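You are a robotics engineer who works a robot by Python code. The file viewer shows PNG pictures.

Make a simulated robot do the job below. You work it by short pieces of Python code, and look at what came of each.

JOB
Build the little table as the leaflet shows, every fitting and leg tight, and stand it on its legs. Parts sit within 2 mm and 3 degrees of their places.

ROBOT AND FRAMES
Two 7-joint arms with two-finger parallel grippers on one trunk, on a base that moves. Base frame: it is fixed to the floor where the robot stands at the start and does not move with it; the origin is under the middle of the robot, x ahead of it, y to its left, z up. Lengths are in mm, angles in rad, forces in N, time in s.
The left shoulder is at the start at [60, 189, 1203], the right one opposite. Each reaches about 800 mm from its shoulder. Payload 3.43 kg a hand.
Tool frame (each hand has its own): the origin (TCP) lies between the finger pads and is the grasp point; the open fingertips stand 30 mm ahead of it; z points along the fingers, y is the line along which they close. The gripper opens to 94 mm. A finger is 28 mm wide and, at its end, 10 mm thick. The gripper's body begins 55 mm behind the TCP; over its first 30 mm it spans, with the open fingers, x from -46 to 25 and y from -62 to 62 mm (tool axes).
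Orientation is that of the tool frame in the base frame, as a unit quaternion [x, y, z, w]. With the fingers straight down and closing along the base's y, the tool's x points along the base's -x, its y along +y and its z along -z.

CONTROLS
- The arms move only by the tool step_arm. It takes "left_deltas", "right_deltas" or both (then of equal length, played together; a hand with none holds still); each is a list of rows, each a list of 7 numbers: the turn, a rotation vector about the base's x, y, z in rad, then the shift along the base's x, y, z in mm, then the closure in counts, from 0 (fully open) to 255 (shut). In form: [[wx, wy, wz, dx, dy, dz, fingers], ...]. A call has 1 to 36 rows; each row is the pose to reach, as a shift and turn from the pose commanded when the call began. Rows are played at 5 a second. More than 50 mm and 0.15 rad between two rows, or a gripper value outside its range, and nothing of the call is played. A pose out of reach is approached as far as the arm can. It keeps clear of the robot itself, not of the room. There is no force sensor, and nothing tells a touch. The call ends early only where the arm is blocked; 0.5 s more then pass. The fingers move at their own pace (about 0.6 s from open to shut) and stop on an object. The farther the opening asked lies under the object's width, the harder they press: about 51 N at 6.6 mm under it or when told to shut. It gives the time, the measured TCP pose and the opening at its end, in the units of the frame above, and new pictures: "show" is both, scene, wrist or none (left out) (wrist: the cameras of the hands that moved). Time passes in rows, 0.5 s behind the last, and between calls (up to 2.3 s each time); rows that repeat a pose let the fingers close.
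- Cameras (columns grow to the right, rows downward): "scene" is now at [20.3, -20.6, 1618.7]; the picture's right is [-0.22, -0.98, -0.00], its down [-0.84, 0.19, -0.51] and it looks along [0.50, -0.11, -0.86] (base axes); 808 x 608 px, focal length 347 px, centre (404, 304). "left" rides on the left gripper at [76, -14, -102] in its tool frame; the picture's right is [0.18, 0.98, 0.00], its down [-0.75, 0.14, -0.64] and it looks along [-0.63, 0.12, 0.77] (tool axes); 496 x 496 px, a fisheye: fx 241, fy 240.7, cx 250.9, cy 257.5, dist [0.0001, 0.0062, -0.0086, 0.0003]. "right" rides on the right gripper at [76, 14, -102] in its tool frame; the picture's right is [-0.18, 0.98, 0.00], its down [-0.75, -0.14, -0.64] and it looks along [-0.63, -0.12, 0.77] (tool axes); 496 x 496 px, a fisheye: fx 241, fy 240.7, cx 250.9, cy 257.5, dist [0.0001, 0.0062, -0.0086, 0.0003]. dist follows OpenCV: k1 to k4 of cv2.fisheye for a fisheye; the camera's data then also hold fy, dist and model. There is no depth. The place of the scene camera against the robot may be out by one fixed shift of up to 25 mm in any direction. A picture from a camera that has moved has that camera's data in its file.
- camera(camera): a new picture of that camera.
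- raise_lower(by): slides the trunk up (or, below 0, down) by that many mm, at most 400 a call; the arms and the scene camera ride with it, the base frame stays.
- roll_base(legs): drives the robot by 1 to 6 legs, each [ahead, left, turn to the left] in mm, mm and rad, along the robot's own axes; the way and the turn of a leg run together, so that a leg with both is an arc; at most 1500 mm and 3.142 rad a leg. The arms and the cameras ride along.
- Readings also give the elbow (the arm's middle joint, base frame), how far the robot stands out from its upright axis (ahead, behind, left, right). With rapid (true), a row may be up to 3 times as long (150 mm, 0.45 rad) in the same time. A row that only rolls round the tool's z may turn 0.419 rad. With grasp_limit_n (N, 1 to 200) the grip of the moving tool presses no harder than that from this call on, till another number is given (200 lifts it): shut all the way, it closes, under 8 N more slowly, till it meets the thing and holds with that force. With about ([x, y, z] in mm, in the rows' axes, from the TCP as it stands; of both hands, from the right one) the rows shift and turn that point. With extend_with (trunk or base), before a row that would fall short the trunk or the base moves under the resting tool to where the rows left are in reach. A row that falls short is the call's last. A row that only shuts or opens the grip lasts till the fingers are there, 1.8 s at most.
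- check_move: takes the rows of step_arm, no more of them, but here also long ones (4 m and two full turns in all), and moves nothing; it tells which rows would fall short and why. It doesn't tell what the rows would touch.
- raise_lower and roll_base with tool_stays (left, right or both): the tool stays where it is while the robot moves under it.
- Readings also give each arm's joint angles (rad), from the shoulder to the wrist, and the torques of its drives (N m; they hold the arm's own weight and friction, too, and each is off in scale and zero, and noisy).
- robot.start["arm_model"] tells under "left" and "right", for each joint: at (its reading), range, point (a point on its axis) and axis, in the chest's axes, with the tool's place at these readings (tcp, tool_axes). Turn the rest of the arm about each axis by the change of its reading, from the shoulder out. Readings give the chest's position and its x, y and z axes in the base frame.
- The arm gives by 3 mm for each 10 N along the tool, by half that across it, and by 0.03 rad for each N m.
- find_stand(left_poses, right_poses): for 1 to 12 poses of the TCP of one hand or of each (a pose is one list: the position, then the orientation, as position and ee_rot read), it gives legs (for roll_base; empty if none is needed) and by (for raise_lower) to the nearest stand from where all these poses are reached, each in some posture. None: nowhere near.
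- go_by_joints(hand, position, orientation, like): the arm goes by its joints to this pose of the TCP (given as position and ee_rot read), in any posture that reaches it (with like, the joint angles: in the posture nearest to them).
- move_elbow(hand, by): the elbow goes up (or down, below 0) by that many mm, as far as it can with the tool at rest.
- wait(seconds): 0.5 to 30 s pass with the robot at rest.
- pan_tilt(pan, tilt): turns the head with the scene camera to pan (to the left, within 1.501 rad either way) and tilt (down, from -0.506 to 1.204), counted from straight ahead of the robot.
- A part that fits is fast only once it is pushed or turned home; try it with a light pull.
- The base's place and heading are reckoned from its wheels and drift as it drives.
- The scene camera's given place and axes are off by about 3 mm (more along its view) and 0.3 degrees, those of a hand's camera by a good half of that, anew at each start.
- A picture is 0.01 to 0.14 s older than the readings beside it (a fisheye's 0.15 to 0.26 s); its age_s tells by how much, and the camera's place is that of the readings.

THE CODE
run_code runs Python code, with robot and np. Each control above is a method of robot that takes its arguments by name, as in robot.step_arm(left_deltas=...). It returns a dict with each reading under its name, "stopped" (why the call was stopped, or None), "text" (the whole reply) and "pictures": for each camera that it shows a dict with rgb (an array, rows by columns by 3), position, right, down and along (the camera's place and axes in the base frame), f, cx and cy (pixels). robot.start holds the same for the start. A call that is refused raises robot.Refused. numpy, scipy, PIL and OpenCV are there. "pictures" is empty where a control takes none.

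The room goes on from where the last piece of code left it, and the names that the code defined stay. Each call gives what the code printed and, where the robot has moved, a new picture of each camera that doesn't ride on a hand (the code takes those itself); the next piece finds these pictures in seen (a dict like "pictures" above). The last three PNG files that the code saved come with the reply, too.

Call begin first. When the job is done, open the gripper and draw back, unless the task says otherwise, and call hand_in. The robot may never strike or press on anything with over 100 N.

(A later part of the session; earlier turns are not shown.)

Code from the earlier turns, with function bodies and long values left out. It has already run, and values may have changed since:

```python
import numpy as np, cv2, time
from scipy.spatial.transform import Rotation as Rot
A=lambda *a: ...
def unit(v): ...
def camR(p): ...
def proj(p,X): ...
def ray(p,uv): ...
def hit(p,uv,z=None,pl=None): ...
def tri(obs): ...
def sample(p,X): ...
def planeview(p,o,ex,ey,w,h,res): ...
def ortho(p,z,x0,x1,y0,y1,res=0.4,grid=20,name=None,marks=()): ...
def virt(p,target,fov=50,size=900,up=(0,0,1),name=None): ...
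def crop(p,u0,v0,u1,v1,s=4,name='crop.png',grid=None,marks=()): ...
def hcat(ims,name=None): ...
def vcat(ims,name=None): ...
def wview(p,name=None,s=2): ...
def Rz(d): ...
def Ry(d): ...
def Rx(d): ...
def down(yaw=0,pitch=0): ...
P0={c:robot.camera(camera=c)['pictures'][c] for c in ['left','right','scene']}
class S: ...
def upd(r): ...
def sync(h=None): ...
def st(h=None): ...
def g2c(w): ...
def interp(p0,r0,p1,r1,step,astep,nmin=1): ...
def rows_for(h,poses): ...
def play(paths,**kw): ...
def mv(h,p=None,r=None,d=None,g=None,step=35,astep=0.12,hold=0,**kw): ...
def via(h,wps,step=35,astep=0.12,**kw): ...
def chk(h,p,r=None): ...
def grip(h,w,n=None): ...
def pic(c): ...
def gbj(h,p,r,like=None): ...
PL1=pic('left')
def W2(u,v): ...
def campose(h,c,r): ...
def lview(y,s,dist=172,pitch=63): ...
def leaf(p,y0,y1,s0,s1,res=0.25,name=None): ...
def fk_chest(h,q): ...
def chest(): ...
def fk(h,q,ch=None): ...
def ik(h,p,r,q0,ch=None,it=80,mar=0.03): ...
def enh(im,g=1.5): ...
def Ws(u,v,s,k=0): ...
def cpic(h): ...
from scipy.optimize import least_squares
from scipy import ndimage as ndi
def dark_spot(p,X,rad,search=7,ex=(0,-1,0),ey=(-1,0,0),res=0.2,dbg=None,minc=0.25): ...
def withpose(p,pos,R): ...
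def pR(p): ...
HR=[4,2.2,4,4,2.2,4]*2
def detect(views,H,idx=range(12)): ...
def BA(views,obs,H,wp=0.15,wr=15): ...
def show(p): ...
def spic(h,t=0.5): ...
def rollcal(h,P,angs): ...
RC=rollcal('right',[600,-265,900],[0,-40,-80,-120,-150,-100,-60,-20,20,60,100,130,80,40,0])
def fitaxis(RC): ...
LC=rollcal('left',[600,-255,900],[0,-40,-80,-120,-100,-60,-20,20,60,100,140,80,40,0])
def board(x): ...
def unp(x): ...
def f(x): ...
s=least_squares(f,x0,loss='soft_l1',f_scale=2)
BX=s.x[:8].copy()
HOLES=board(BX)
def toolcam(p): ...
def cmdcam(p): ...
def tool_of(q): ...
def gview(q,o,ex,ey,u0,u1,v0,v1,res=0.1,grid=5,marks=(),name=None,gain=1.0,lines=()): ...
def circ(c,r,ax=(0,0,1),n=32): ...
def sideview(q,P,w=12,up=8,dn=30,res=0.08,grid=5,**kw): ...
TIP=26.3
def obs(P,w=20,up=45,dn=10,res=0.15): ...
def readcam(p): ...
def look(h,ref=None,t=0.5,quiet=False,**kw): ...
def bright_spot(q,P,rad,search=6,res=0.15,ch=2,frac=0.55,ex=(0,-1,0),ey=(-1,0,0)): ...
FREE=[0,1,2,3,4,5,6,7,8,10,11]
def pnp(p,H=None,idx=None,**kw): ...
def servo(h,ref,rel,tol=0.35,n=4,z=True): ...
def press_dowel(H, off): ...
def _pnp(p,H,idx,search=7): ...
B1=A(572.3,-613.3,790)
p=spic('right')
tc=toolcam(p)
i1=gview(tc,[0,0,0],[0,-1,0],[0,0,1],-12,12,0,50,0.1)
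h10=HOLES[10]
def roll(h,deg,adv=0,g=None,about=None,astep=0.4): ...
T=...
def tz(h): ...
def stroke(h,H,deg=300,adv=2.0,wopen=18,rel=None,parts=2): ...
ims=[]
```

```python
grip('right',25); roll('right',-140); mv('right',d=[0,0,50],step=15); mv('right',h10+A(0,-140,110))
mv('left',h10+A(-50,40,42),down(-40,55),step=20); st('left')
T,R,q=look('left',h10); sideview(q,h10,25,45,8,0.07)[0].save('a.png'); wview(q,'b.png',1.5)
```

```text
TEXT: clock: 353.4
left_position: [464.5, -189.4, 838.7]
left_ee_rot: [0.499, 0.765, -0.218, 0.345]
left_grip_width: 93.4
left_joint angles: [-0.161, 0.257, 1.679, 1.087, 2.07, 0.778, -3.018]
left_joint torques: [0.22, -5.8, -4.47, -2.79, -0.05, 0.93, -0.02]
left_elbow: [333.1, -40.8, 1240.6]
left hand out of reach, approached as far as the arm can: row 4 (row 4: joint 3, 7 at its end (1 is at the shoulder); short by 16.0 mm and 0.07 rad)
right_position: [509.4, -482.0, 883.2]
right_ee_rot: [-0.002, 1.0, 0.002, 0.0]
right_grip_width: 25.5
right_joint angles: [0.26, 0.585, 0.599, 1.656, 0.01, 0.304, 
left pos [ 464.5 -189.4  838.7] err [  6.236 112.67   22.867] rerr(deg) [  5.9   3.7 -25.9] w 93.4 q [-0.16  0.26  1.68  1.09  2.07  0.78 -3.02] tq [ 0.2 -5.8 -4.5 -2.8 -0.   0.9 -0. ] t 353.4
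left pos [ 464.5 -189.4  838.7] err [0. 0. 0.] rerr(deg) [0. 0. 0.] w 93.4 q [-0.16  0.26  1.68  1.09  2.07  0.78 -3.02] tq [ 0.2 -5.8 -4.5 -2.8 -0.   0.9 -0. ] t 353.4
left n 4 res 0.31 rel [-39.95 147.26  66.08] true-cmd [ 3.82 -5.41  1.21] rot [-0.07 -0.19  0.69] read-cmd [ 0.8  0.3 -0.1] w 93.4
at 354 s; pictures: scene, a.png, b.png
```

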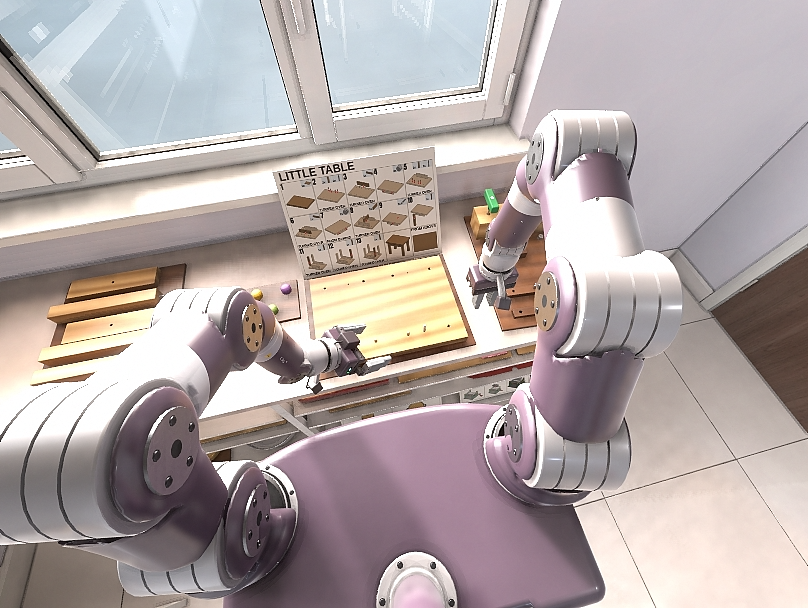

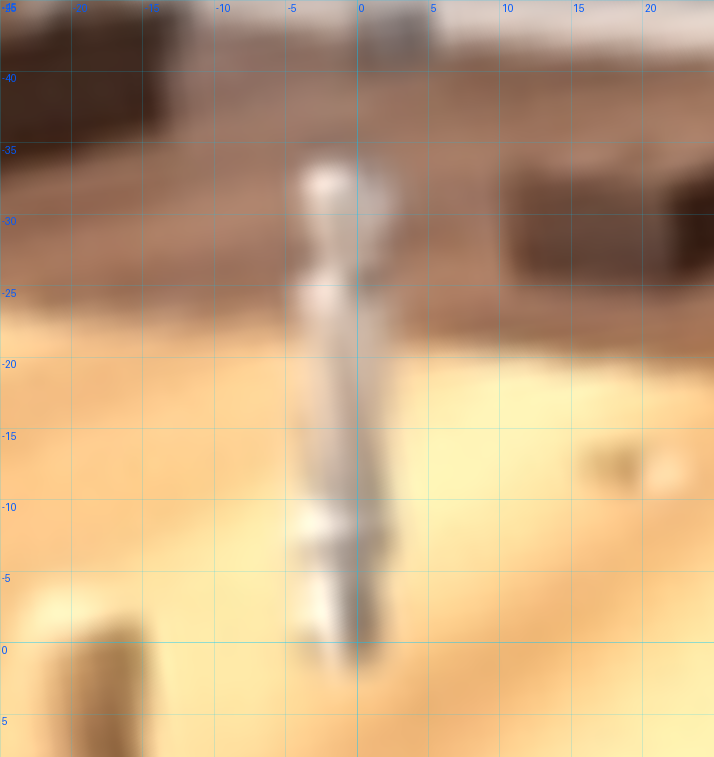

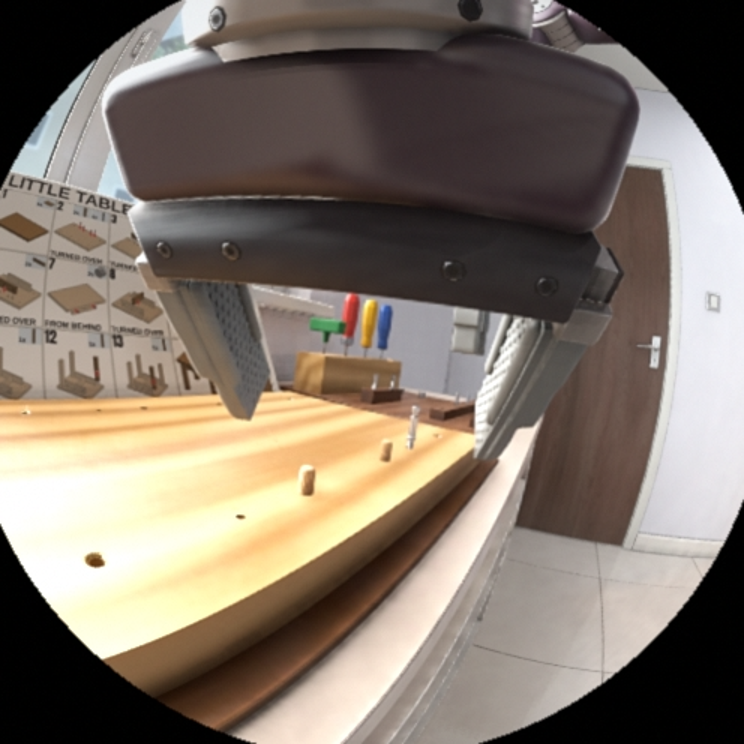

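```python
via('left',[([480,-100,900],down(-70,35)),([500,50,930],down(-30,10))]); st('left')
def refit_board(views,verbose=True):
    global HOLES,BX
    ds=[]
    for p in views:
        c=cmdcam(p); q=pnp(c,search=9)
        if q is None or q['n']<3: continue
        dR=pR(c)*pR(q).inv(); C=A(BX[:3]); ds.append(np.r_[dR.apply(C-q['position'])+c['position']-C,np.degrees(dR.as_rotvec()[2])])
    ds=np.array(ds); print(ds.round(2)); m=ds.mean(0); BX[:2]+=m[:2]; BX[2]+=m[2]; BX[3]+=m[3]; HOLES=board(BX); print('board',BX[:4])
vs=[]
for P in([560,-330,900],[590,-200,900]):
    mv('right',P,down(0,0)); vs.append(spic('right'))
refit_board(vs); h10=HOLES[10]
def bolt_h(h,H,z=50,show=None):
    mv(h,H+A(0,0,z),down(0,0),astep=0.3,g=g2c(40)); T,R,q=look(h,H,quiet=True)
    im=gview(q,H,[0,-1,0],[0,0,-1],-10,10,-45,10,0.08); print('n',q['n'],(T-H).round(1))
    return im,q
mv('right',h10+A(0,0,100)); im,q=bolt_h('right',h10,60); ims=[im]
# one more finger stroke with a firmer press
roll('right',-160); mv('right',h10+A(0,0,43),step=8); grip('right',0); mv('right',d=[0,0,-4],step=4); st('right')
for k in range(3): roll('right',105,0,astep=0.3); print(S.tq['right'][6],tz('right'),(S.pos['right']-S.cp['right']).round(1))
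grip('right',25); mv('right',d=[0,0,20]); im,q=bolt_h('right',h10,60); ims.append(im)
hcat(ims,'a.png')
```

```text
left pos [500.3  50.2 929.8] err [ 0.3  0.2 -0.2] rerr(deg) [-0.1 -0.1  0.2] w 93.4 q [ 0.26  0.49  0.5   1.94  0.94  0.16 -1.7 ] tq [-0.4 -8.1 -4.7 -3.   0.   0.  -0. ] t 356.5
[[-0.5  -0.11  1.66 -0.6 ]
 [-1.41  0.39  0.94 -0.69]]
board [ 600.622 -255.905  775.134    0.195]
n 4 [-0.1  1.  61.7]
right pos [ 506.7 -341.1  819.3] err [ 0.347 -0.216  5.166] rerr(deg) [ 0.1 -0.2  0.1] w 4.7 q [-0.14  0.74  0.76  1.46  0.    0.18 -2.66] tq [  1.  -10.5  -2.8  -0.6  -0.4  -0.4   0.1] t 368.4
0.41 -0.026122295300016737 [-1.3  0.3  2.2]
0.11 -0.2015977407479408 [-0.2 -0.   2.9]
0.05 -0.43067153494219557 [0.5 0.6 1. ]
n 4 [-0.2 -0.2 61.7]
at 378 s; pictures: scene, a.png
```

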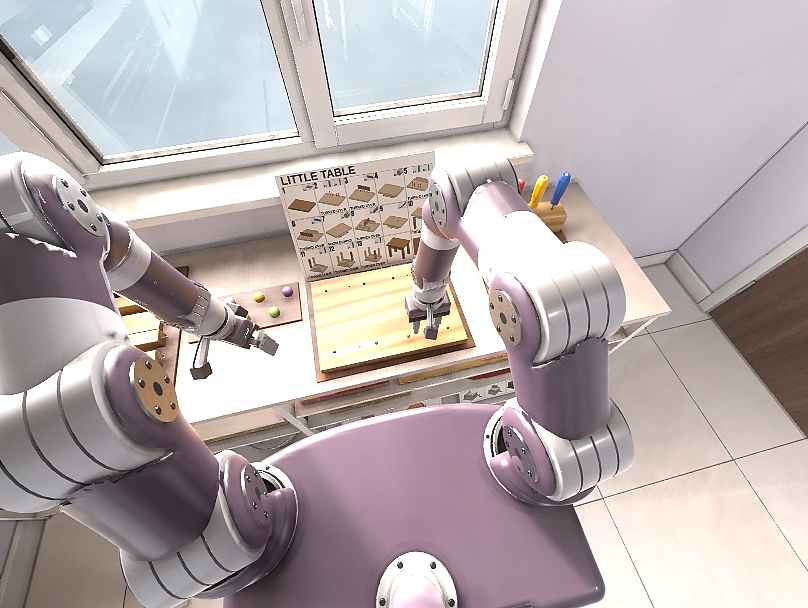

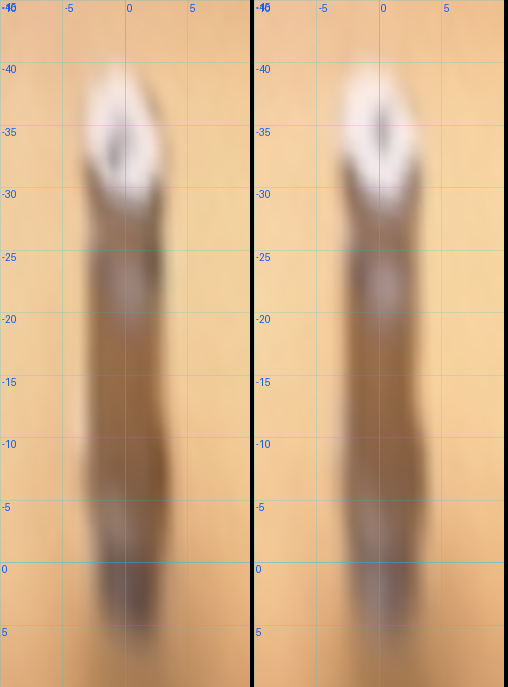

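```python
def twoview(h,P,dz=45,yaws=(-90,0),w=10,up=15,dn=35,res=0.08):
    vs=[]
    for yaw in yaws:
        mv(h,A(P)+A(0,0,dz),down(yaw,0),astep=0.3); vs.append(cmdcam(spic(h)))
    ims=[sideview(q,P,w,up,dn,res) for q in vs]; S.tv=(A(P),[i[1] for i in ims],vs)
    return hcat([i[0] for i in ims],'a.png')
def tvsolve(*us):
    P,rs,vs=S.tv; M=np.array(rs)[:,:2]; d=np.linalg.lstsq(M,A(us),rcond=None)[0]; return P+A(d[0],d[1],0)
B2=A(568.8,-672.5,790.5)
via('right',[([520,-400,890],),(B2+A(0,0,100),)]); grip('right',36)
twoview('right',B2)
```

```text
Traceback (most recent call last):
  File "code48", line 12, in <module>
    twoview('right',B2)
    ~~~~~~~^^^^^^^^^^^^
  File "code48", line 5, in twoview
    mv(h,A(P)+A(0,0,dz),down(yaw,0),astep=0.3); vs.append(cmdcam(spic(h)))
    ~~^^^^^^^^^^^^^^^^^^^^^^^^^^^^^^^^^^^^^^^^
Refused: row 1 steps farther than a row can; nothing moved
at 382 s; pictures: scene
```

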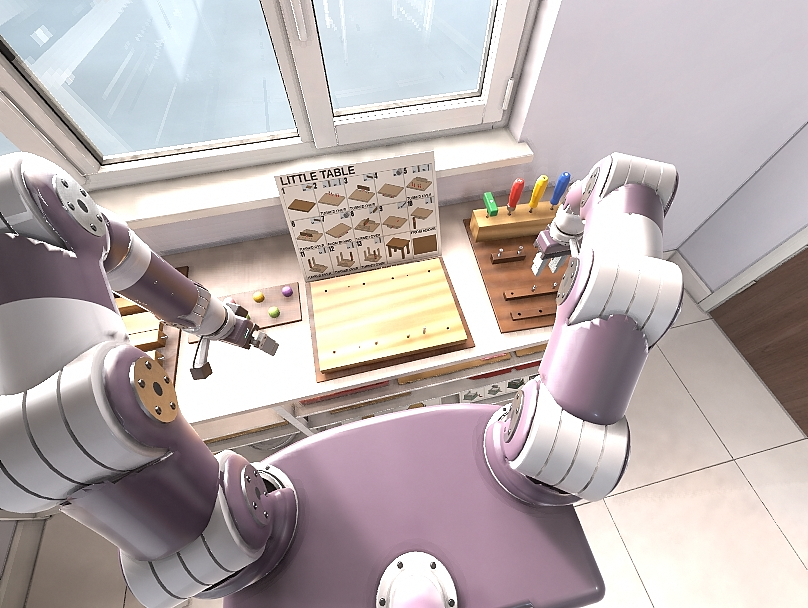

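```python
def mv(h,p=None,r=None,d=None,g=None,step=35,astep=0.12,hold=0,**kw):
    p=S.cp[h].copy() if p is None else A(p)
    if d is not None: p=p+A(d)
    r=S.cr[h] if r is None else r
    rel=(S.cr[h].inv()*r).as_rotvec()
    if astep>0.14 and (np.linalg.norm(p-S.cp[h])>1 or np.hypot(rel[0],rel[1])>0.002): astep=0.14
    ps=interp(S.cp[h],S.cr[h],p,r,step,astep)
    ps=ps+[ps[-1]]*hold
    if g is not None: ps=[(a,b,g) for a,b in ps]
    return play({h:ps},**kw)
twoview('right',B2); print(S.last['chest position'])
```

```text
[101.7, -199.0, 1187.9]
at 388 s; pictures: scene, a.png
```

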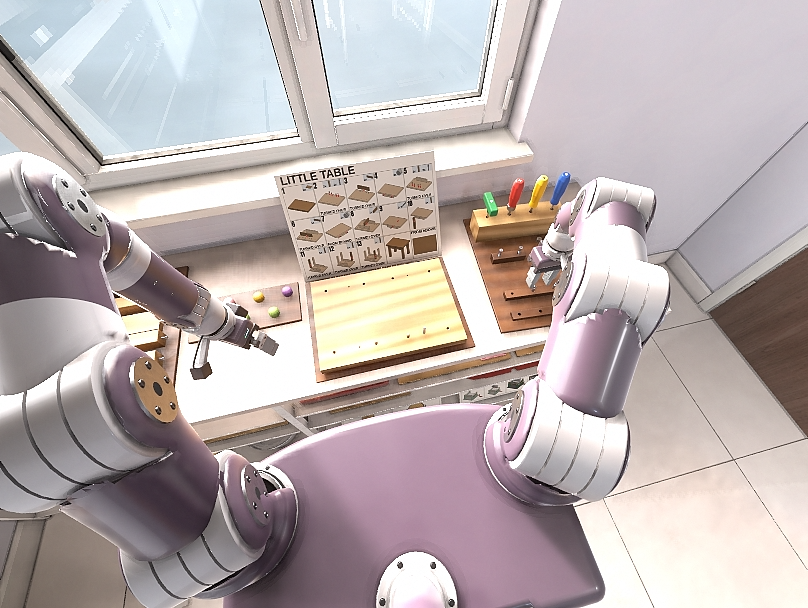

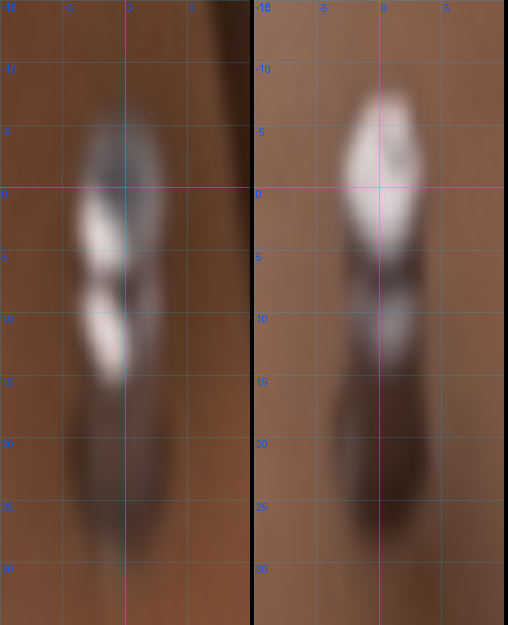

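```python
B2=tvsolve(-0.3,0.3); print(B2); h7=HOLES[7]
grip('right',25); mv('right',B2+A(0,0,TIP-15),step=12); print(grip('right',0)); mv('right',d=[0,0,60],step=10)
via('right',[([540,-550,890],),(h7+A(0,0,100),)])
mv('left',h7+A(0,135,60),down(-90,45),step=25)
mv('right',h7+A(-1,0,52),step=15); T,R,q=servo('right',h7,[0,0,50]); obs(h7,res=0.08,up=30).save('a.png')
```

```text
[ 569.029 -672.857  790.5  ]
4.8
servo 3 [-0.07  0.32 50.09] n 2 res 0.15
at 404 s; pictures: scene, a.png
```

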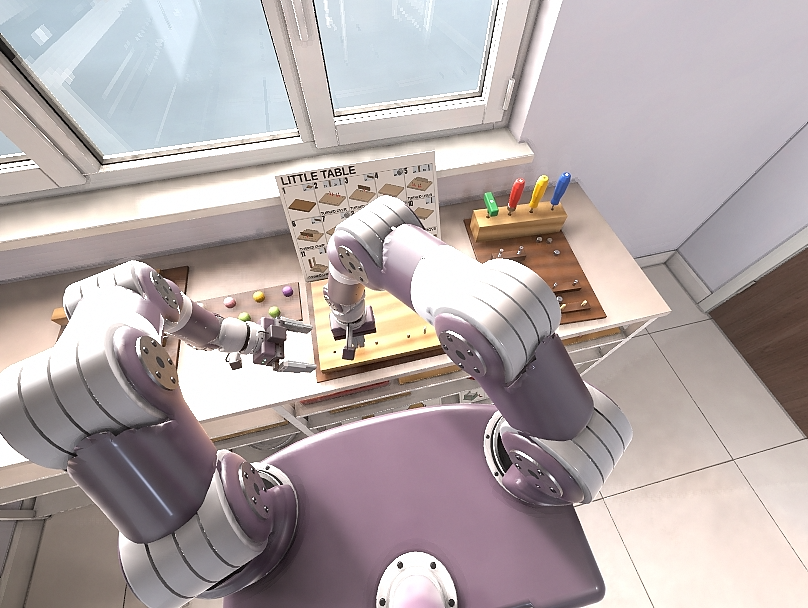

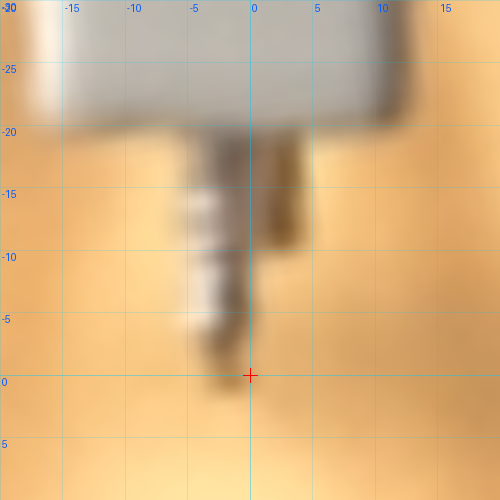

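```python
mv('left',h7+A(0,215,75),step=25)
roll('right',-120); T,R,q=look('right',h7)
FREE.remove(7)
z0=S.cp['right'][2]
mv('right',d=[0,0,-5.5],step=3); st('right'); i1=obs(h7,res=0.1,up=30)
mv('right',d=[0,0,-3.5],step=3); st('right'); i2=obs(h7,res=0.1,up=30)
for k in range(3): roll('right',90,0,astep=0.2); print(S.tq['right'][6],tz('right'),(S.pos['right']-S.cp['right']).round(1))
i3=obs(h7,res=0.1,up=30)
grip('right',25); mv('right',d=[0,0,20]); im,q=bolt_h('right',h7,60); hcat([i1,i2,i3,im],'a.png')
```

```text
right n 2 res 0.22 rel [ 0.73 -0.56 49.75] true-cmd [ 1.94 -1.69  1.1 ] rot [-0.07 -0.05  0.01] read-cmd [ 0.4 -0.7  1. ] w 4.8
right pos [ 504.9 -170.5  819.6] err [ 0.335 -0.057  1.316] rerr(deg) [-0.4  0.1 -0.1] w 4.8 q [-0.57  0.88  0.62  1.3  -0.02  0.35 -1.51] tq [ -0.8 -14.9  -6.3  -2.7   0.   -0.4   0. ] t 407.9
right pos [ 506.  -170.9  818.7] err [ 1.435 -0.457  3.916] rerr(deg) [-0.5  0.  -0.2] w 4.8 q [-0.57  0.88  0.62  1.29 -0.02  0.35 -1.51] tq [ -1.2 -13.1  -4.7  -2.5   0.   -0.9   0. ] t 408.7
0.19 -0.12846745933366527 [1.9 0.4 3.4]
0.14 -0.41076545480506854 [ 0.9 -0.8  2. ]
0.12 -3.8262467384217485 [ 1.4 -1.5  0.4]
no pnp
n 0 [ 0.  0. 60.]
at 421 s; pictures: scene, a.png
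```

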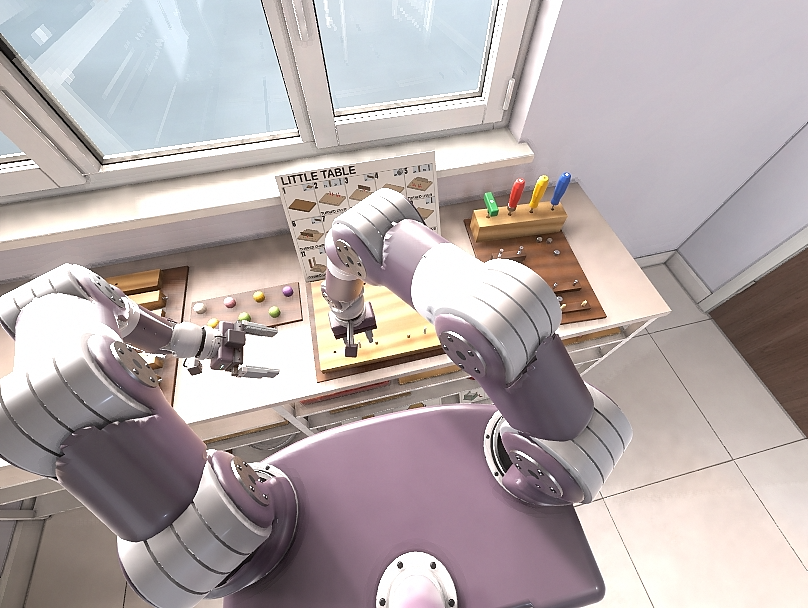

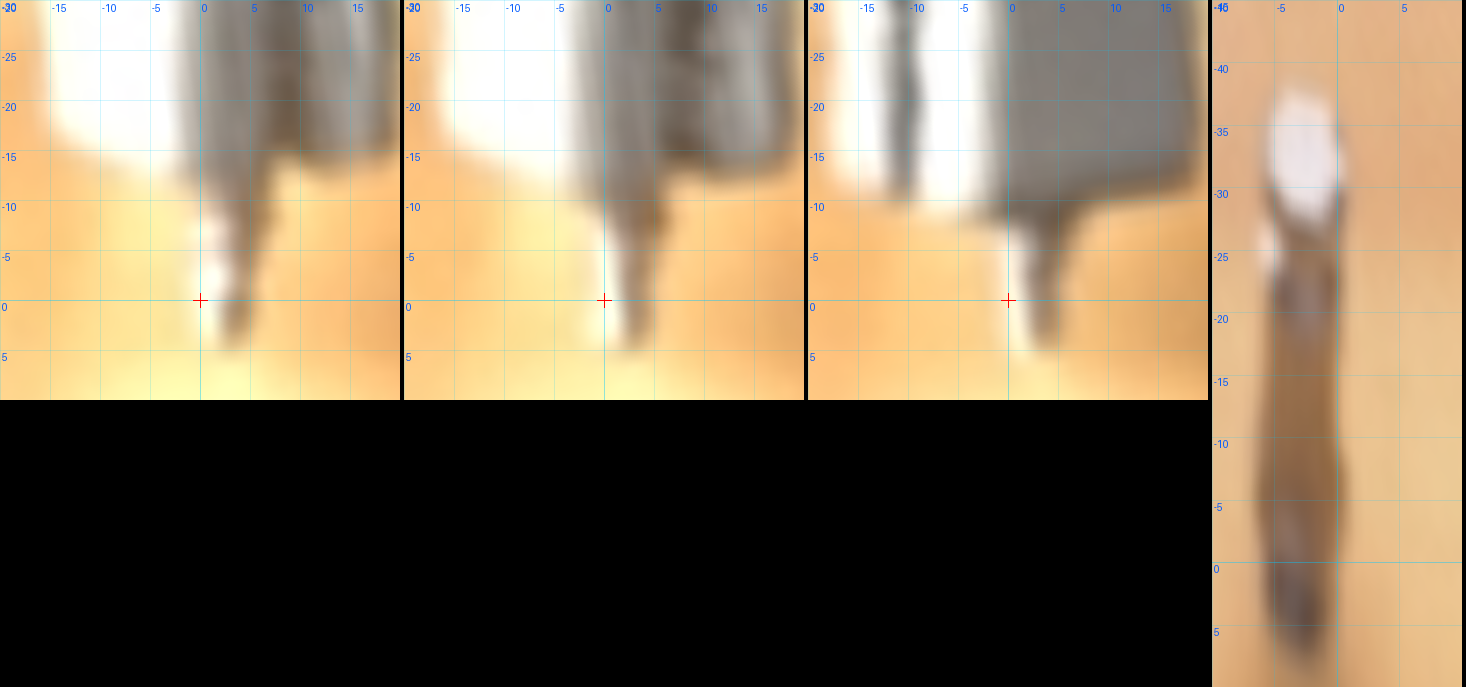

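```python
print(tri([(P0['left'],(650/2,128/2)),(P0['right'],(848/2,215/2)),(PL1,W2(545,880))]))
print(tri([(P0['left'],(462/2,92/2)),(P0['right'],(690/2,213/2)),(PL1,W2(722,890))]))
hcat([ortho(P0['right'],215,-300,500,-350,350,1.2,50),ortho(P0['left'],215,-300,500,-350,350,1.2,50)],'a.png')
for hd in (30,45,60):
    pass
o=robot.find_stand(right_poses=[[816,-686,905]+list(down(0,0).as_quat()),[816,-686,1020]+list(down(0,0).as_quat())]); print(o['text'])
```

```text
(array([195.694, 179.099, 206.699]), [24.33, 18.41, 12.17])
(array([ 196.389, -171.567,  193.881]), [12.79, 1.25, 13.55])
legs: [[75.0, -450.0, 0.0], [0.0, 0.0, 1.571]]
by: 0.0
at 421 s; pictures: scene, a.png
```

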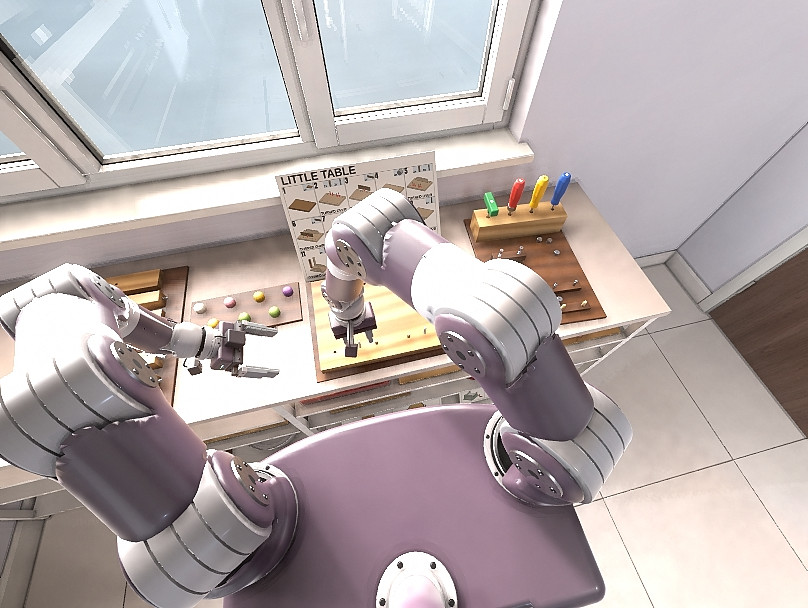

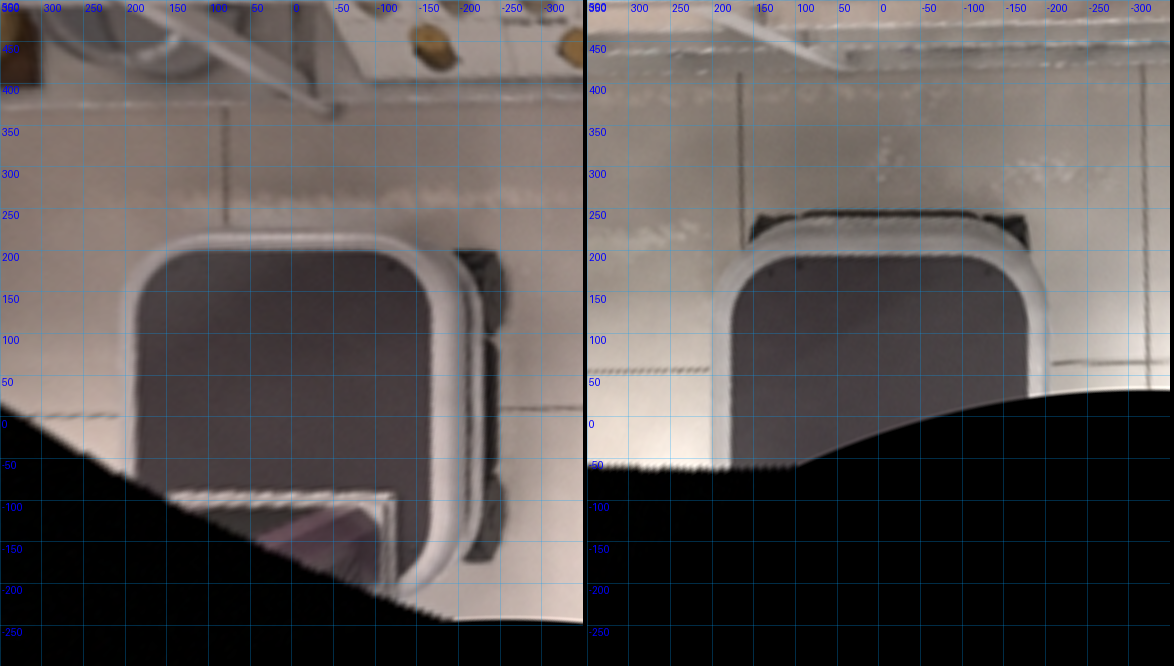

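```python
mv('right',d=[0,0,120]); mv('right',[480,-400,1020],down(0,0))
via('left',[([480,50,950],down(-45,20)),([430,0,1020],down(0,0))]); st()
ims=[]
for pan in(1.45,-1.45):
    r=upd(robot.pan_tilt(pan=pan,tilt=0.9)); ims.append(r['pictures']['scene'])
upd(robot.pan_tilt(pan=-0.22,tilt=1.03))
hcat(ims,'a.png')
def basepose(): return A(S.last['robot x, y, heading'])
def goto(x,y,hd=None,turn_first=False,**kw):
    bx,by,bh=basepose(); hd=bh if hd is None else np.radians(hd); legs=[]
    if turn_first and abs(hd-bh)>0.004: legs.append([0,0,hd-bh]); bh=hd
    d=Rot.from_euler('z',-bh).apply([x-bx,y-by,0])
    if np.hypot(d[0],d[1])>2: legs.append([d[0],d[1],0])
    if abs(hd-bh)>0.004: legs.append([0,0,hd-bh])
    r=upd(robot.roll_base(legs=[[float(v) for v in l] for l in legs],**kw)); sync(); print('base',basepose(),'chest',S.last['chest position']); return r
```

```text
left pos [ 432.5    0.8 1020.2] err [2.5 0.8 0.2] rerr(deg) [ 0.2 -0.2  0.2] w 93.4 q [ 0.04  0.48 -0.19  2.54 -0.    0.31 -0.03] tq [ 0.3 -5.7 -3.4 -3.2 -0.   0.1  0. ] t 428.3
right pos [ 478.7 -402.8 1019.8] err [-1.3 -2.8 -0.2] rerr(deg) [-1.4  0.1  3.8] w 40.1 q [ 0.02  0.16  0.55  1.91 -0.05  0.52 -0.05] tq [  0.7 -10.8  -6.4  -3.   -0.3  -0.2   0. ] t 428.3
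at 435 s; pictures: scene, a.png
```

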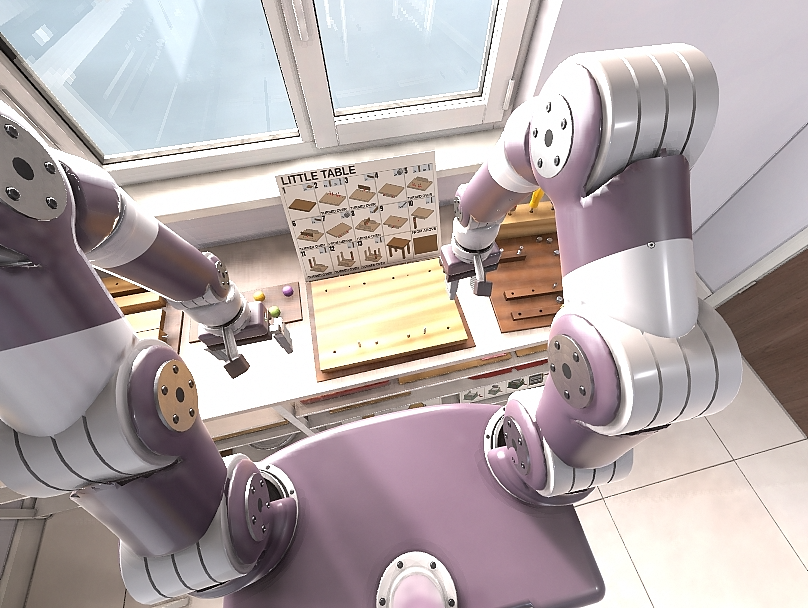

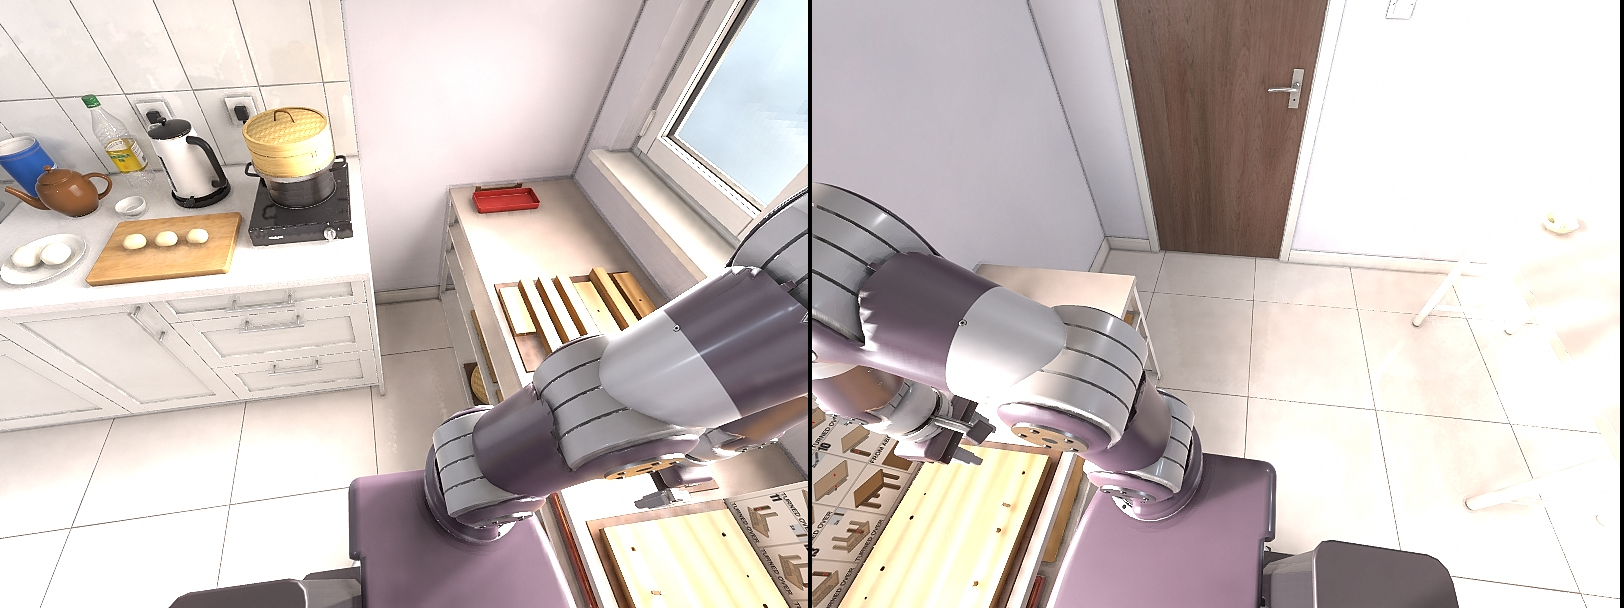

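```python
print(hit(ims[0],(378,392),0),hit(ims[0],(370,275),900),hit(ims[0],(0,430),0),hit(ims[1],(658,505),0),hit(ims[1],(604,325),0))
def play(paths,**kw):
    n=max(len(v) for v in paths.values())
    paths={h:list(v)+[v[-1]]*(n-len(v)) for h,v in paths.items()}
    for i in range(0,n,36):
        args={h+'_deltas':rows_for(h,v[i:i+36]) for h,v in paths.items()}
        r=upd(robot.step_arm(**args,**kw))
        for h,v in paths.items():
            l=v[i:i+36][-1]; S.cp[h]=np.array(l[0],float); S.cr[h]=l[1]
            if len(l)>2: S.g[h]=l[2]
        odd=[l for l in r['text'].split('\n') if not re.match(r'^(clock|left_|right_|trunk travel|robot x|stands out|chest |head pan|(left|right) joints allow)',l) and l.strip()]
        if odd: print('TEXT:',odd)
        if r.get('stopped') or any('out of reach' in l or 'short' in l for l in odd):
            for h in paths: st(h); sync(h)
            return False
    return True
import re
sync('right'); mv('right',r=down(0,0))
goto(70,-560,70); goto(120,-560); st()
```

```text
[ 12.573 624.923   0.   ] [ 39.742 569.241 900.   ] [-1736.739   656.416     0.   ] [-951.499 -644.202    0.   ] [ -945.678 -1543.477     0.   ]
base [  69.    -552.6      1.248] chest [71.2, -552.2, 1190.1]
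base [ 124.6   -559.7      1.252] chest [122.7, -559.0, 1189.6]
left pos [  34.4 -182.1 1020.9] err [0. 0. 0.] rerr(deg) [0. 0. 0.] w 93.4 q [ 0.04  0.48 -0.19  2.54 -0.    0.31 -0.04] tq [ 0.1 -6.1 -3.5 -2.9  0.   0.1 -0. ] t 443.2
right pos [ 431.9 -261.7 1018.6] err [0. 0. 0.] rerr(deg) [0. 0. 0.] w 40.1 q [ 0.04  0.16  0.55  1.91  0.    0.52 -0.05] tq [  0.4 -10.9  -6.   -2.8  -0.4  -0.2   0.1] t 443.2
at 443 s; pictures: scene
```

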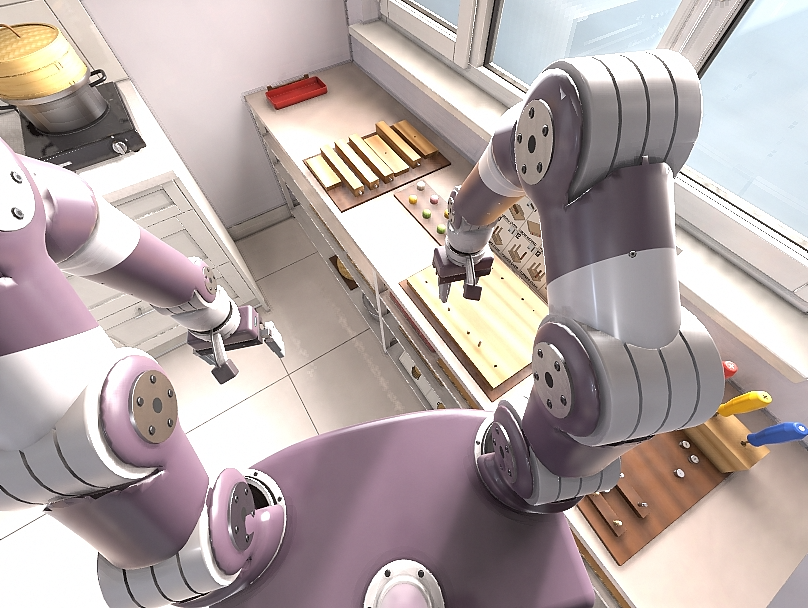

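```python
upd(robot.raise_lower(by=50)); sync()
vs=[]
mv('right',[590,-300,960],down(30,0)); vs.append(spic('right'))
mv('right',[600,-290,930],down(90,0)); vs.append(spic('right'))
old=BX.copy(); refit_board(vs)
hcat([ortho(cmdcam(vs[0]),775,450,760,-470,-50,0.6,20,marks=HOLES)],'b.png')
RED=A(816,-684,946)
via('right',[([650,-500,1030],down(0,0)),(RED+A(0,0,70),down(0,0))]); grip('right',70); st('right')
twoview('right',RED,dz=55,yaws=(-60,30),w=30,up=30,dn=150,res=0.2)
```

```text
[]
code47:10: RuntimeWarning: Mean of empty slice.
  ds=np.array(ds); print(ds.round(2)); m=ds.mean(0); BX[:2]+=m[:2]; BX[2]+=m[2]; BX[3]+=m[3]; HOLES=board(BX); print('board',BX[:4])
numpy/_core/_methods.py:144: RuntimeWarning: invalid value encountered in scalar divide
  ret = ret.dtype.type(ret / rcount)
Traceback (most recent call last):
  File "code55", line 6, in <module>
    old=BX.copy(); refit_board(vs)
                   ~~~~~~~~~~~^^^^
  File "code47", line 10, in refit_board
    ds=np.array(ds); print(ds.round(2)); m=ds.mean(0); BX[:2]+=m[:2]; BX[2]+=m[2]; BX[3]+=m[3]; HOLES=board(BX); print('board',BX[:4])
                                                               ~^^^^
IndexError: invalid index to scalar variable.
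at 450 s; pictures: scene
```

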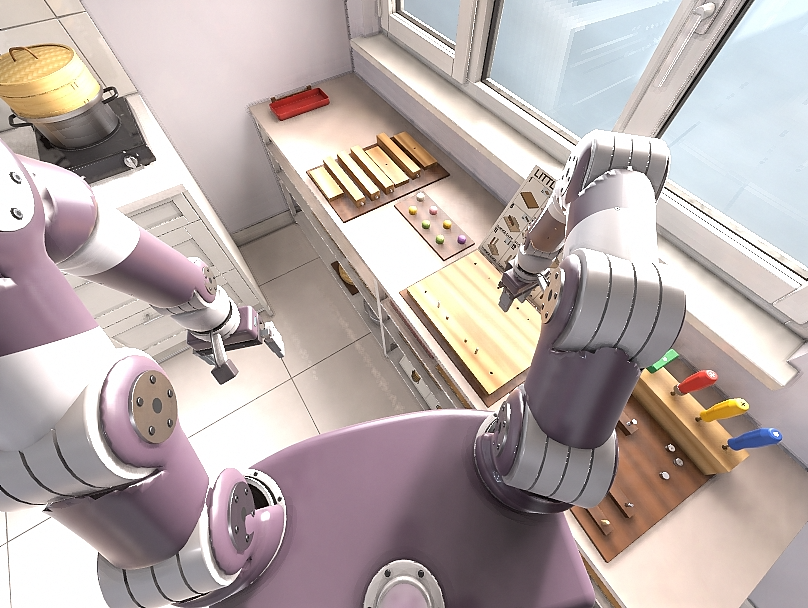

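```python
hcat([ortho(cmdcam(v),775,440,770,-480,-30,0.6,20,marks=HOLES) for v in vs],'b.png')
```

```text
at 450 s; pictures: b.png
```

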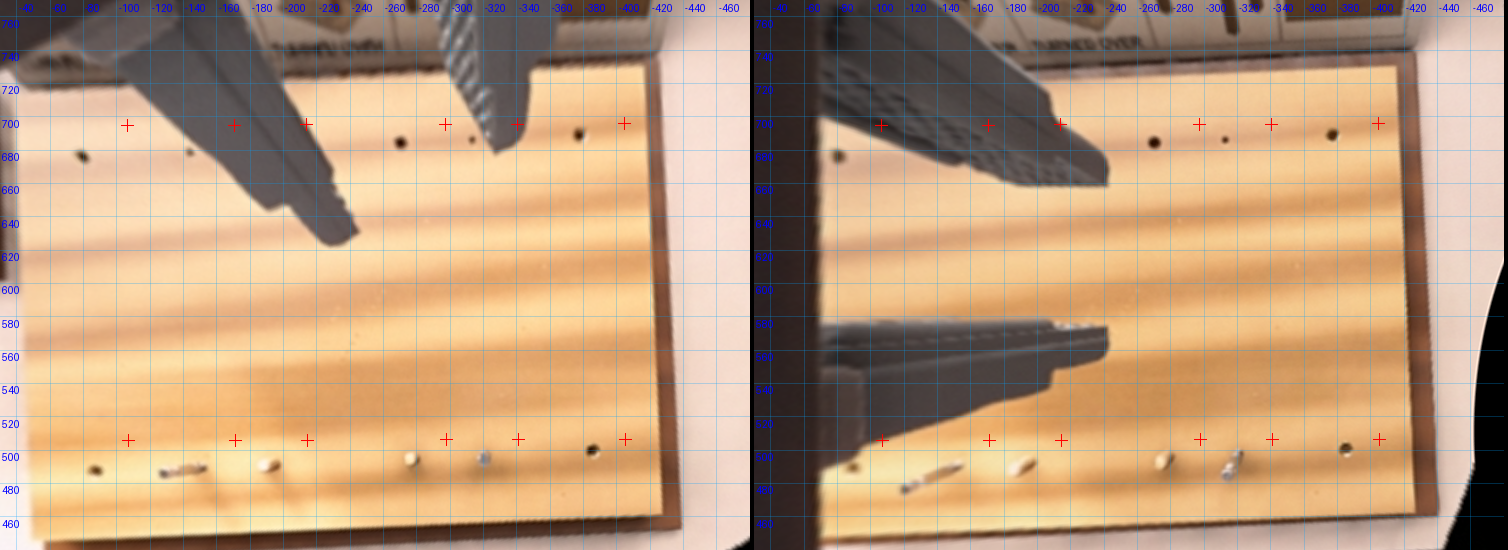

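```python
lib6=r'''
# world = WR*odom + WT
def o2w(p): return S.WR.apply(p)+S.WT
def w2o(p): return S.WR.inv().apply(A(p)-S.WT)
def upd(r):
    S.last=r
    for h in('left','right'):
        if h+'_position' in r:
            S.pos[h]=o2w(A(r[h+'_position'])); S.rot[h]=S.WR*Rot.from_quat(r[h+'_ee_rot']); S.w[h]=r[h+'_grip_width']; S.q[h]=A(r[h+'_joint angles']); S.tq[h]=A(r[h+'_joint torques'])
    if r.get('stopped'): print('STOPPED:',r['stopped'])
    return r
_rows_for0=globals().get('_rows_for0',rows_for)
def rows_for(h,poses):
    Ri=S.WR.inv(); return [[float(v) for v in list(Ri.apply(r[:3]))+list(Ri.apply(r[3:6]))+[r[6]]] for r in _rows_for0(h,poses)]
def wpic(p):
    return withpose(p,o2w(A(p['position'])),S.WR*pR(p))
def pic(c):
    p=wpic(dict(robot.camera(camera=c)['pictures'][c]))
    if c!='scene': p['tcp']=S.pos[c].copy(); p['R']=S.rot[c]
    return p
def chest(): return o2w(A(S.last['chest position'])),S.WR.as_matrix()@A(S.last['chest axes']).T
def basepose():
    x,y,h=S.last['robot x, y, heading']; p=o2w(A(x,y,0)); return A(p[0],p[1],h+S.WR.as_rotvec()[2])
def gbj(h,p,r,like=None):
    kw={} if like is None else dict(like=[float(x) for x in like])
    o=upd(robot.go_by_joints(hand=h,position=[float(x) for x in w2o(p)],orientation=[float(x) for x in (S.WR.inv()*r).as_quat()],**kw))
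    S.cp[h]=A(p); S.cr[h]=r
    if o.get('stopped') or np.linalg.norm(S.pos[h]-S.cp[h])>5: print('gbj off',o['text'][-300:]); sync(h)
    return o
def rewarp(dR,dT):
    """new world = dR*old world + dT"""
    S.WR=dR*S.WR; S.WT=dR.apply(S.WT)+dT
    for h in('left','right'):
        S.cp[h]=dR.apply(S.cp[h])+dT; S.cr[h]=dR*S.cr[h]
    upd(S.last)
def bframe(x=None):
    x=BX if x is None else x; return A(x[:3]),Rz(x[3])
def b2w(p,x=None): c,R=bframe(x); return c+R.apply(A(p))
def w2b(p,x=None): c,R=bframe(x); return R.inv().apply(A(p)-c)
def edge_pts(q,srch=3.0,x=None,step=15,minc=22):
    out=[]; c,R=bframe(x); s=np.arange(-srch-2,srch+2.01,0.2)
    for ax,sg in((0,1),(0,-1),(1,1),(1,-1)):
        n=np.zeros(3); n[ax]=sg; t=np.zeros(3); t[1-ax]=1; L=BD[1-ax]-8
        for u in np.arange(-L,L+1,step):
            P=c+R.apply(n*BD[ax]+t*u); nw=R.apply(n); tw=R.apply(t)
            uv=proj(q,P)
            if not(8<uv[0]<487 and 8<uv[1]<487) or np.hypot(uv[0]-251,uv[1]-257)>255: continue
            if np.linalg.norm(proj(q,P+nw)-uv)<0.45 : continue
            Xs=P+s[:,None,None]*nw+np.linspace(-3,3,7)[None,:,None]*tw
            im=sample(q,Xs).astype(float).mean(1)
            ins=im[:8].mean(0)
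            if not(ins[0]>ins[2]*1.18 and ins[0]>110): continue
            g=np.linalg.norm(np.gradient(ndi.gaussian_filter1d(im,2,axis=0),axis=0),axis=1)
            m=np.abs(s)<=srch; k=np.argmax(g*m)
            if abs(s[k])>srch-0.25 or np.linalg.norm(im[min(k+8,len(s)-1)]-im[max(k-8,0)])<minc: continue
            w=np.clip(g-0.5*g[k],0,None)*(np.abs(s-s[k])<1.6); e=(w*s).sum()/w.sum()
            out.append((proj(q,P+nw*e),ax,sg,e))
    return out
def rays(q,UV): return np.array([ray(q,uv) for uv in UV])
def bfit(p,search=7,use_edges=True,x=None,idx=None):
    """true camera pose against the board model"""
    x=BX if x is None else x; H=board(x); c,Rb=bframe(x); q=p; R=pR(p); idx=FREE if idx is None else idx
    def mk(v): return withpose(p,p['position']+v[:3],Rot.from_rotvec(v[3:]/300)*R)
    v=np.zeros(6)
    for it,(sr,se) in enumerate(((search,min(search,5)),(2.5,2.5),(2,1.5))):
        ob=[]
        for j in idx:
            o=dark_spot(q,H[j],HR[j],search=sr)
            if o is not None and abs(o[2]-HR[j])<0.8: ob.append((j,o[1]))
        E=edge_pts(q,se,x) if use_edges and not(it==0 and len(ob)>=3) else []
        if len(ob)<2 and len(E)<6: return None
        J=[o[0] for o in ob]; UV=np.array([o[1] for o in ob]).reshape(-1,2); W=np.where(np.isin(J,[0,5,6,11]),0.35,0.1)[:,None]
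        if E:
            dc=rays(p,[e[0] for e in E])@camR(p); ax=np.array([e[1] for e in E]); sg=np.array([e[2] for e in E])
        def f(v):
            k=mk(v); r=[v[:3]/3,v[3:]/1.2]
            if J: r.append(((proj(k,H[J])-UV)/W).ravel())
            if E:
                d=dc@camR(k).T; t=(c[2]-k['position'][2])/d[:,2]; L=Rb.inv().apply(k['position']+d*t[:,None]-c)
                r.append((L[np.arange(len(E)),ax]*sg-BD[ax])/(0.35*t/200))
            return np.concatenate(r)
        s=least_squares(f,v,loss='cauchy' if it else 'soft_l1',f_scale=1.5); v=s.x; q=mk(v)
    e=np.linalg.norm(proj(q,H[J])-UV,axis=1) if J else np.zeros(1)
    q['n']=int((e<1).sum()) if J else 0; q['ne']=len(E); q['res']=float(np.median(e)); q['J']=J
    return q
def pnp(p,search=7,**kw): return bfit(p,search,**kw)
def coarse(views,rng=45,arng=5,x=None):
    x=(BX if x is None else x).copy(); res=1.0; N=340; tot=0; cnt=0
    c=A(x[:3]); M=[]
    for p in views:
        g=planeview(cmdcam(p),c+A(-N,-N,0),[1,0,0],[0,1,0],2*N,2*N,res).astype(float); wood=(g[...,0]>g[...,2]*1.25)&(g[...,0]>130); g=g[...,0]
        a=ndi.gaussian_filter(g,1.8); b=ndi.median_filter(g,size=15); ok=ndi.uniform_filter(wood*1.0,21)>0.72
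        M.append(ndi.maximum_filter(np.clip((b-a)/(b+10),0,0.5)*ok,3))
    M=ndi.gaussian_filter(np.max(M,0),0.8); best=(-1,)
    dd=np.arange(-rng,rng+1)
    for a in np.arange(-arng,arng+.01,0.25):
        y=x.copy(); y[3]+=a; H=board(y)[FREE]-c+N; I=np.round(H).astype(int)
        sc=sum(M[np.ix_(i[1]+dd,i[0]+dd)] for i in I); k=np.unravel_index(sc.argmax(),sc.shape)
        if sc[k]>best[0]: best=(sc[k],dd[k[1]],dd[k[0]],a)
    x[0]+=best[1]; x[1]+=best[2]; x[3]+=best[3]; print('coarse',np.round(best,2)); return x
def find_board(views,rng=45,arng=5,x=None):
    x=coarse(views,rng,arng,x) if rng else (BX if x is None else x).copy(); ds=[]
    for p in views:
        c=cmdcam(p); q=bfit(c,5,x=x)
        if q is None: continue
        dR=pR(c)*pR(q).inv(); C=A(x[:3]); ds.append(np.r_[dR.apply(C-q['position'])+c['position']-C,np.degrees(dR.as_rotvec()[2]),q['n'],q['ne']])
    ds=np.array(ds); print(ds.round(2)); x[:4]+=ds[:,:4].mean(0); return x
def set_board(x):
    global BX,HOLES
    BX=x.copy(); HOLES=board(BX); print('board',BX[:4].round(2))
def reloc(views,**kw):
    """the board has not moved: correct the map"""
    x=find_board(views,**kw); dR=Rz(BX[3]-x[3]); dT=A(BX[:3])-dR.apply(x[:3]); rewarp(dR,dT); print('drift',(x-BX)[:4].round(2),'base',basepose())
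'''
open('lib6.py','w').write(lib6); S.WR=Rot.identity(); S.WT=np.zeros(3); exec(lib6)
BD=A(135.5,189.5); BX0=s.x[:8].copy() if hasattr(s,'x') else None
bx0=A(601.576,-256.043,773.833,0.836,94.558,41.807,84.657,149.075)
es=[]
for p in [x[0] for x in RC][::2]+[x[0] for x in LC][::2]:
    q=bfit(cmdcam(p),x=bx0,use_edges=False,idx=range(12)); es+=[(e[1],e[2],e[3]) for e in edge_pts(q,3.0,bx0)]
es=np.array(es)
for ax in(0,1):
    for sg in(1,-1):
        v=es[(es[:,0]==ax)&(es[:,1]==sg),2]; print(ax,sg,len(v),np.percentile(v,[10,25,50,75,90]).round(2))
```

```text
0 1 248 [-1.12 -0.92 -0.73 -0.55 -0.35]
0 -1 277 [-1.   -0.86 -0.76 -0.62 -0.45]
1 1 96 [-0.66 -0.48 -0.23  0.01  0.52]
1 -1 131 [-0.56 -0.46 -0.29  0.02  0.83]
at 450 s; pictures: none, as the robot has not moved
```

```python
BD=A(134.75,189.25)
def look(h,ref=None,t=0.5,quiet=False,**kw):
    p=spic(h,t) if t else cpic(h); q0=cmdcam(p) if np.linalg.norm(p['tcp']-p['cp'])<4.5 else readcam(p); q=pnp(q0,**kw)
    if q is None: print('no pnp'); q=q0; q['n']=0; q['ne']=0; q['res']=9
    T,R=tool_of(q)
    if not quiet: print(h,'n',q['n'],q['ne'],'res %.2f'%q['res'],'rel',(T-(0 if ref is None else ref)).round(2),'true-cmd',(T-p['cp']).round(2),'rot',np.degrees((R*p['cr'].inv()).as_rotvec()).round(2),'read-cmd',(p['tcp']-p['cp']).round(1),'w',S.w[h])
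    return T,R,q
reloc(vs); look('right')
RED=A(816,-684,946)
via('right',[([650,-500,1040],down(0,0)),(RED+A(0,0,75),down(0,0))]); grip('right',70); st('right')
twoview('right',RED,dz=60,yaws=(-60,30),w=30,up=30,dn=150,res=0.2)
```

```text
coarse [  2.68 -12.    24.     2.25]
[[-0.79 -0.61  0.33 -0.01  7.   66.  ]
 [ 0.15  0.13 -1.24 -0.02  5.   55.  ]]
drift [-12.32  23.76  -0.46   2.24] base [ 124.294 -565.116    1.213]
right n 5 55 res 0.16 rel [ 609.28 -314.69  931.21] true-cmd [-0.77 -0.52  0.75] rot [ 0.05 -0.09 -0.01] read-cmd [ 2.5 -0.5  0.1] w 40.1
right pos [ 816.837 -685.22  1020.656] err [ 0.837 -1.22  -0.344] rerr(deg) [0.  0.  0.1] w 70.4 q [ 1.43  0.86  0.3   1.12  0.    0.86 -0.22] tq [  0.6 -17.5  -8.4  -4.5  -0.3  -0.1   0. ] t 456.2
at 461 s; pictures: scene, a.png
```

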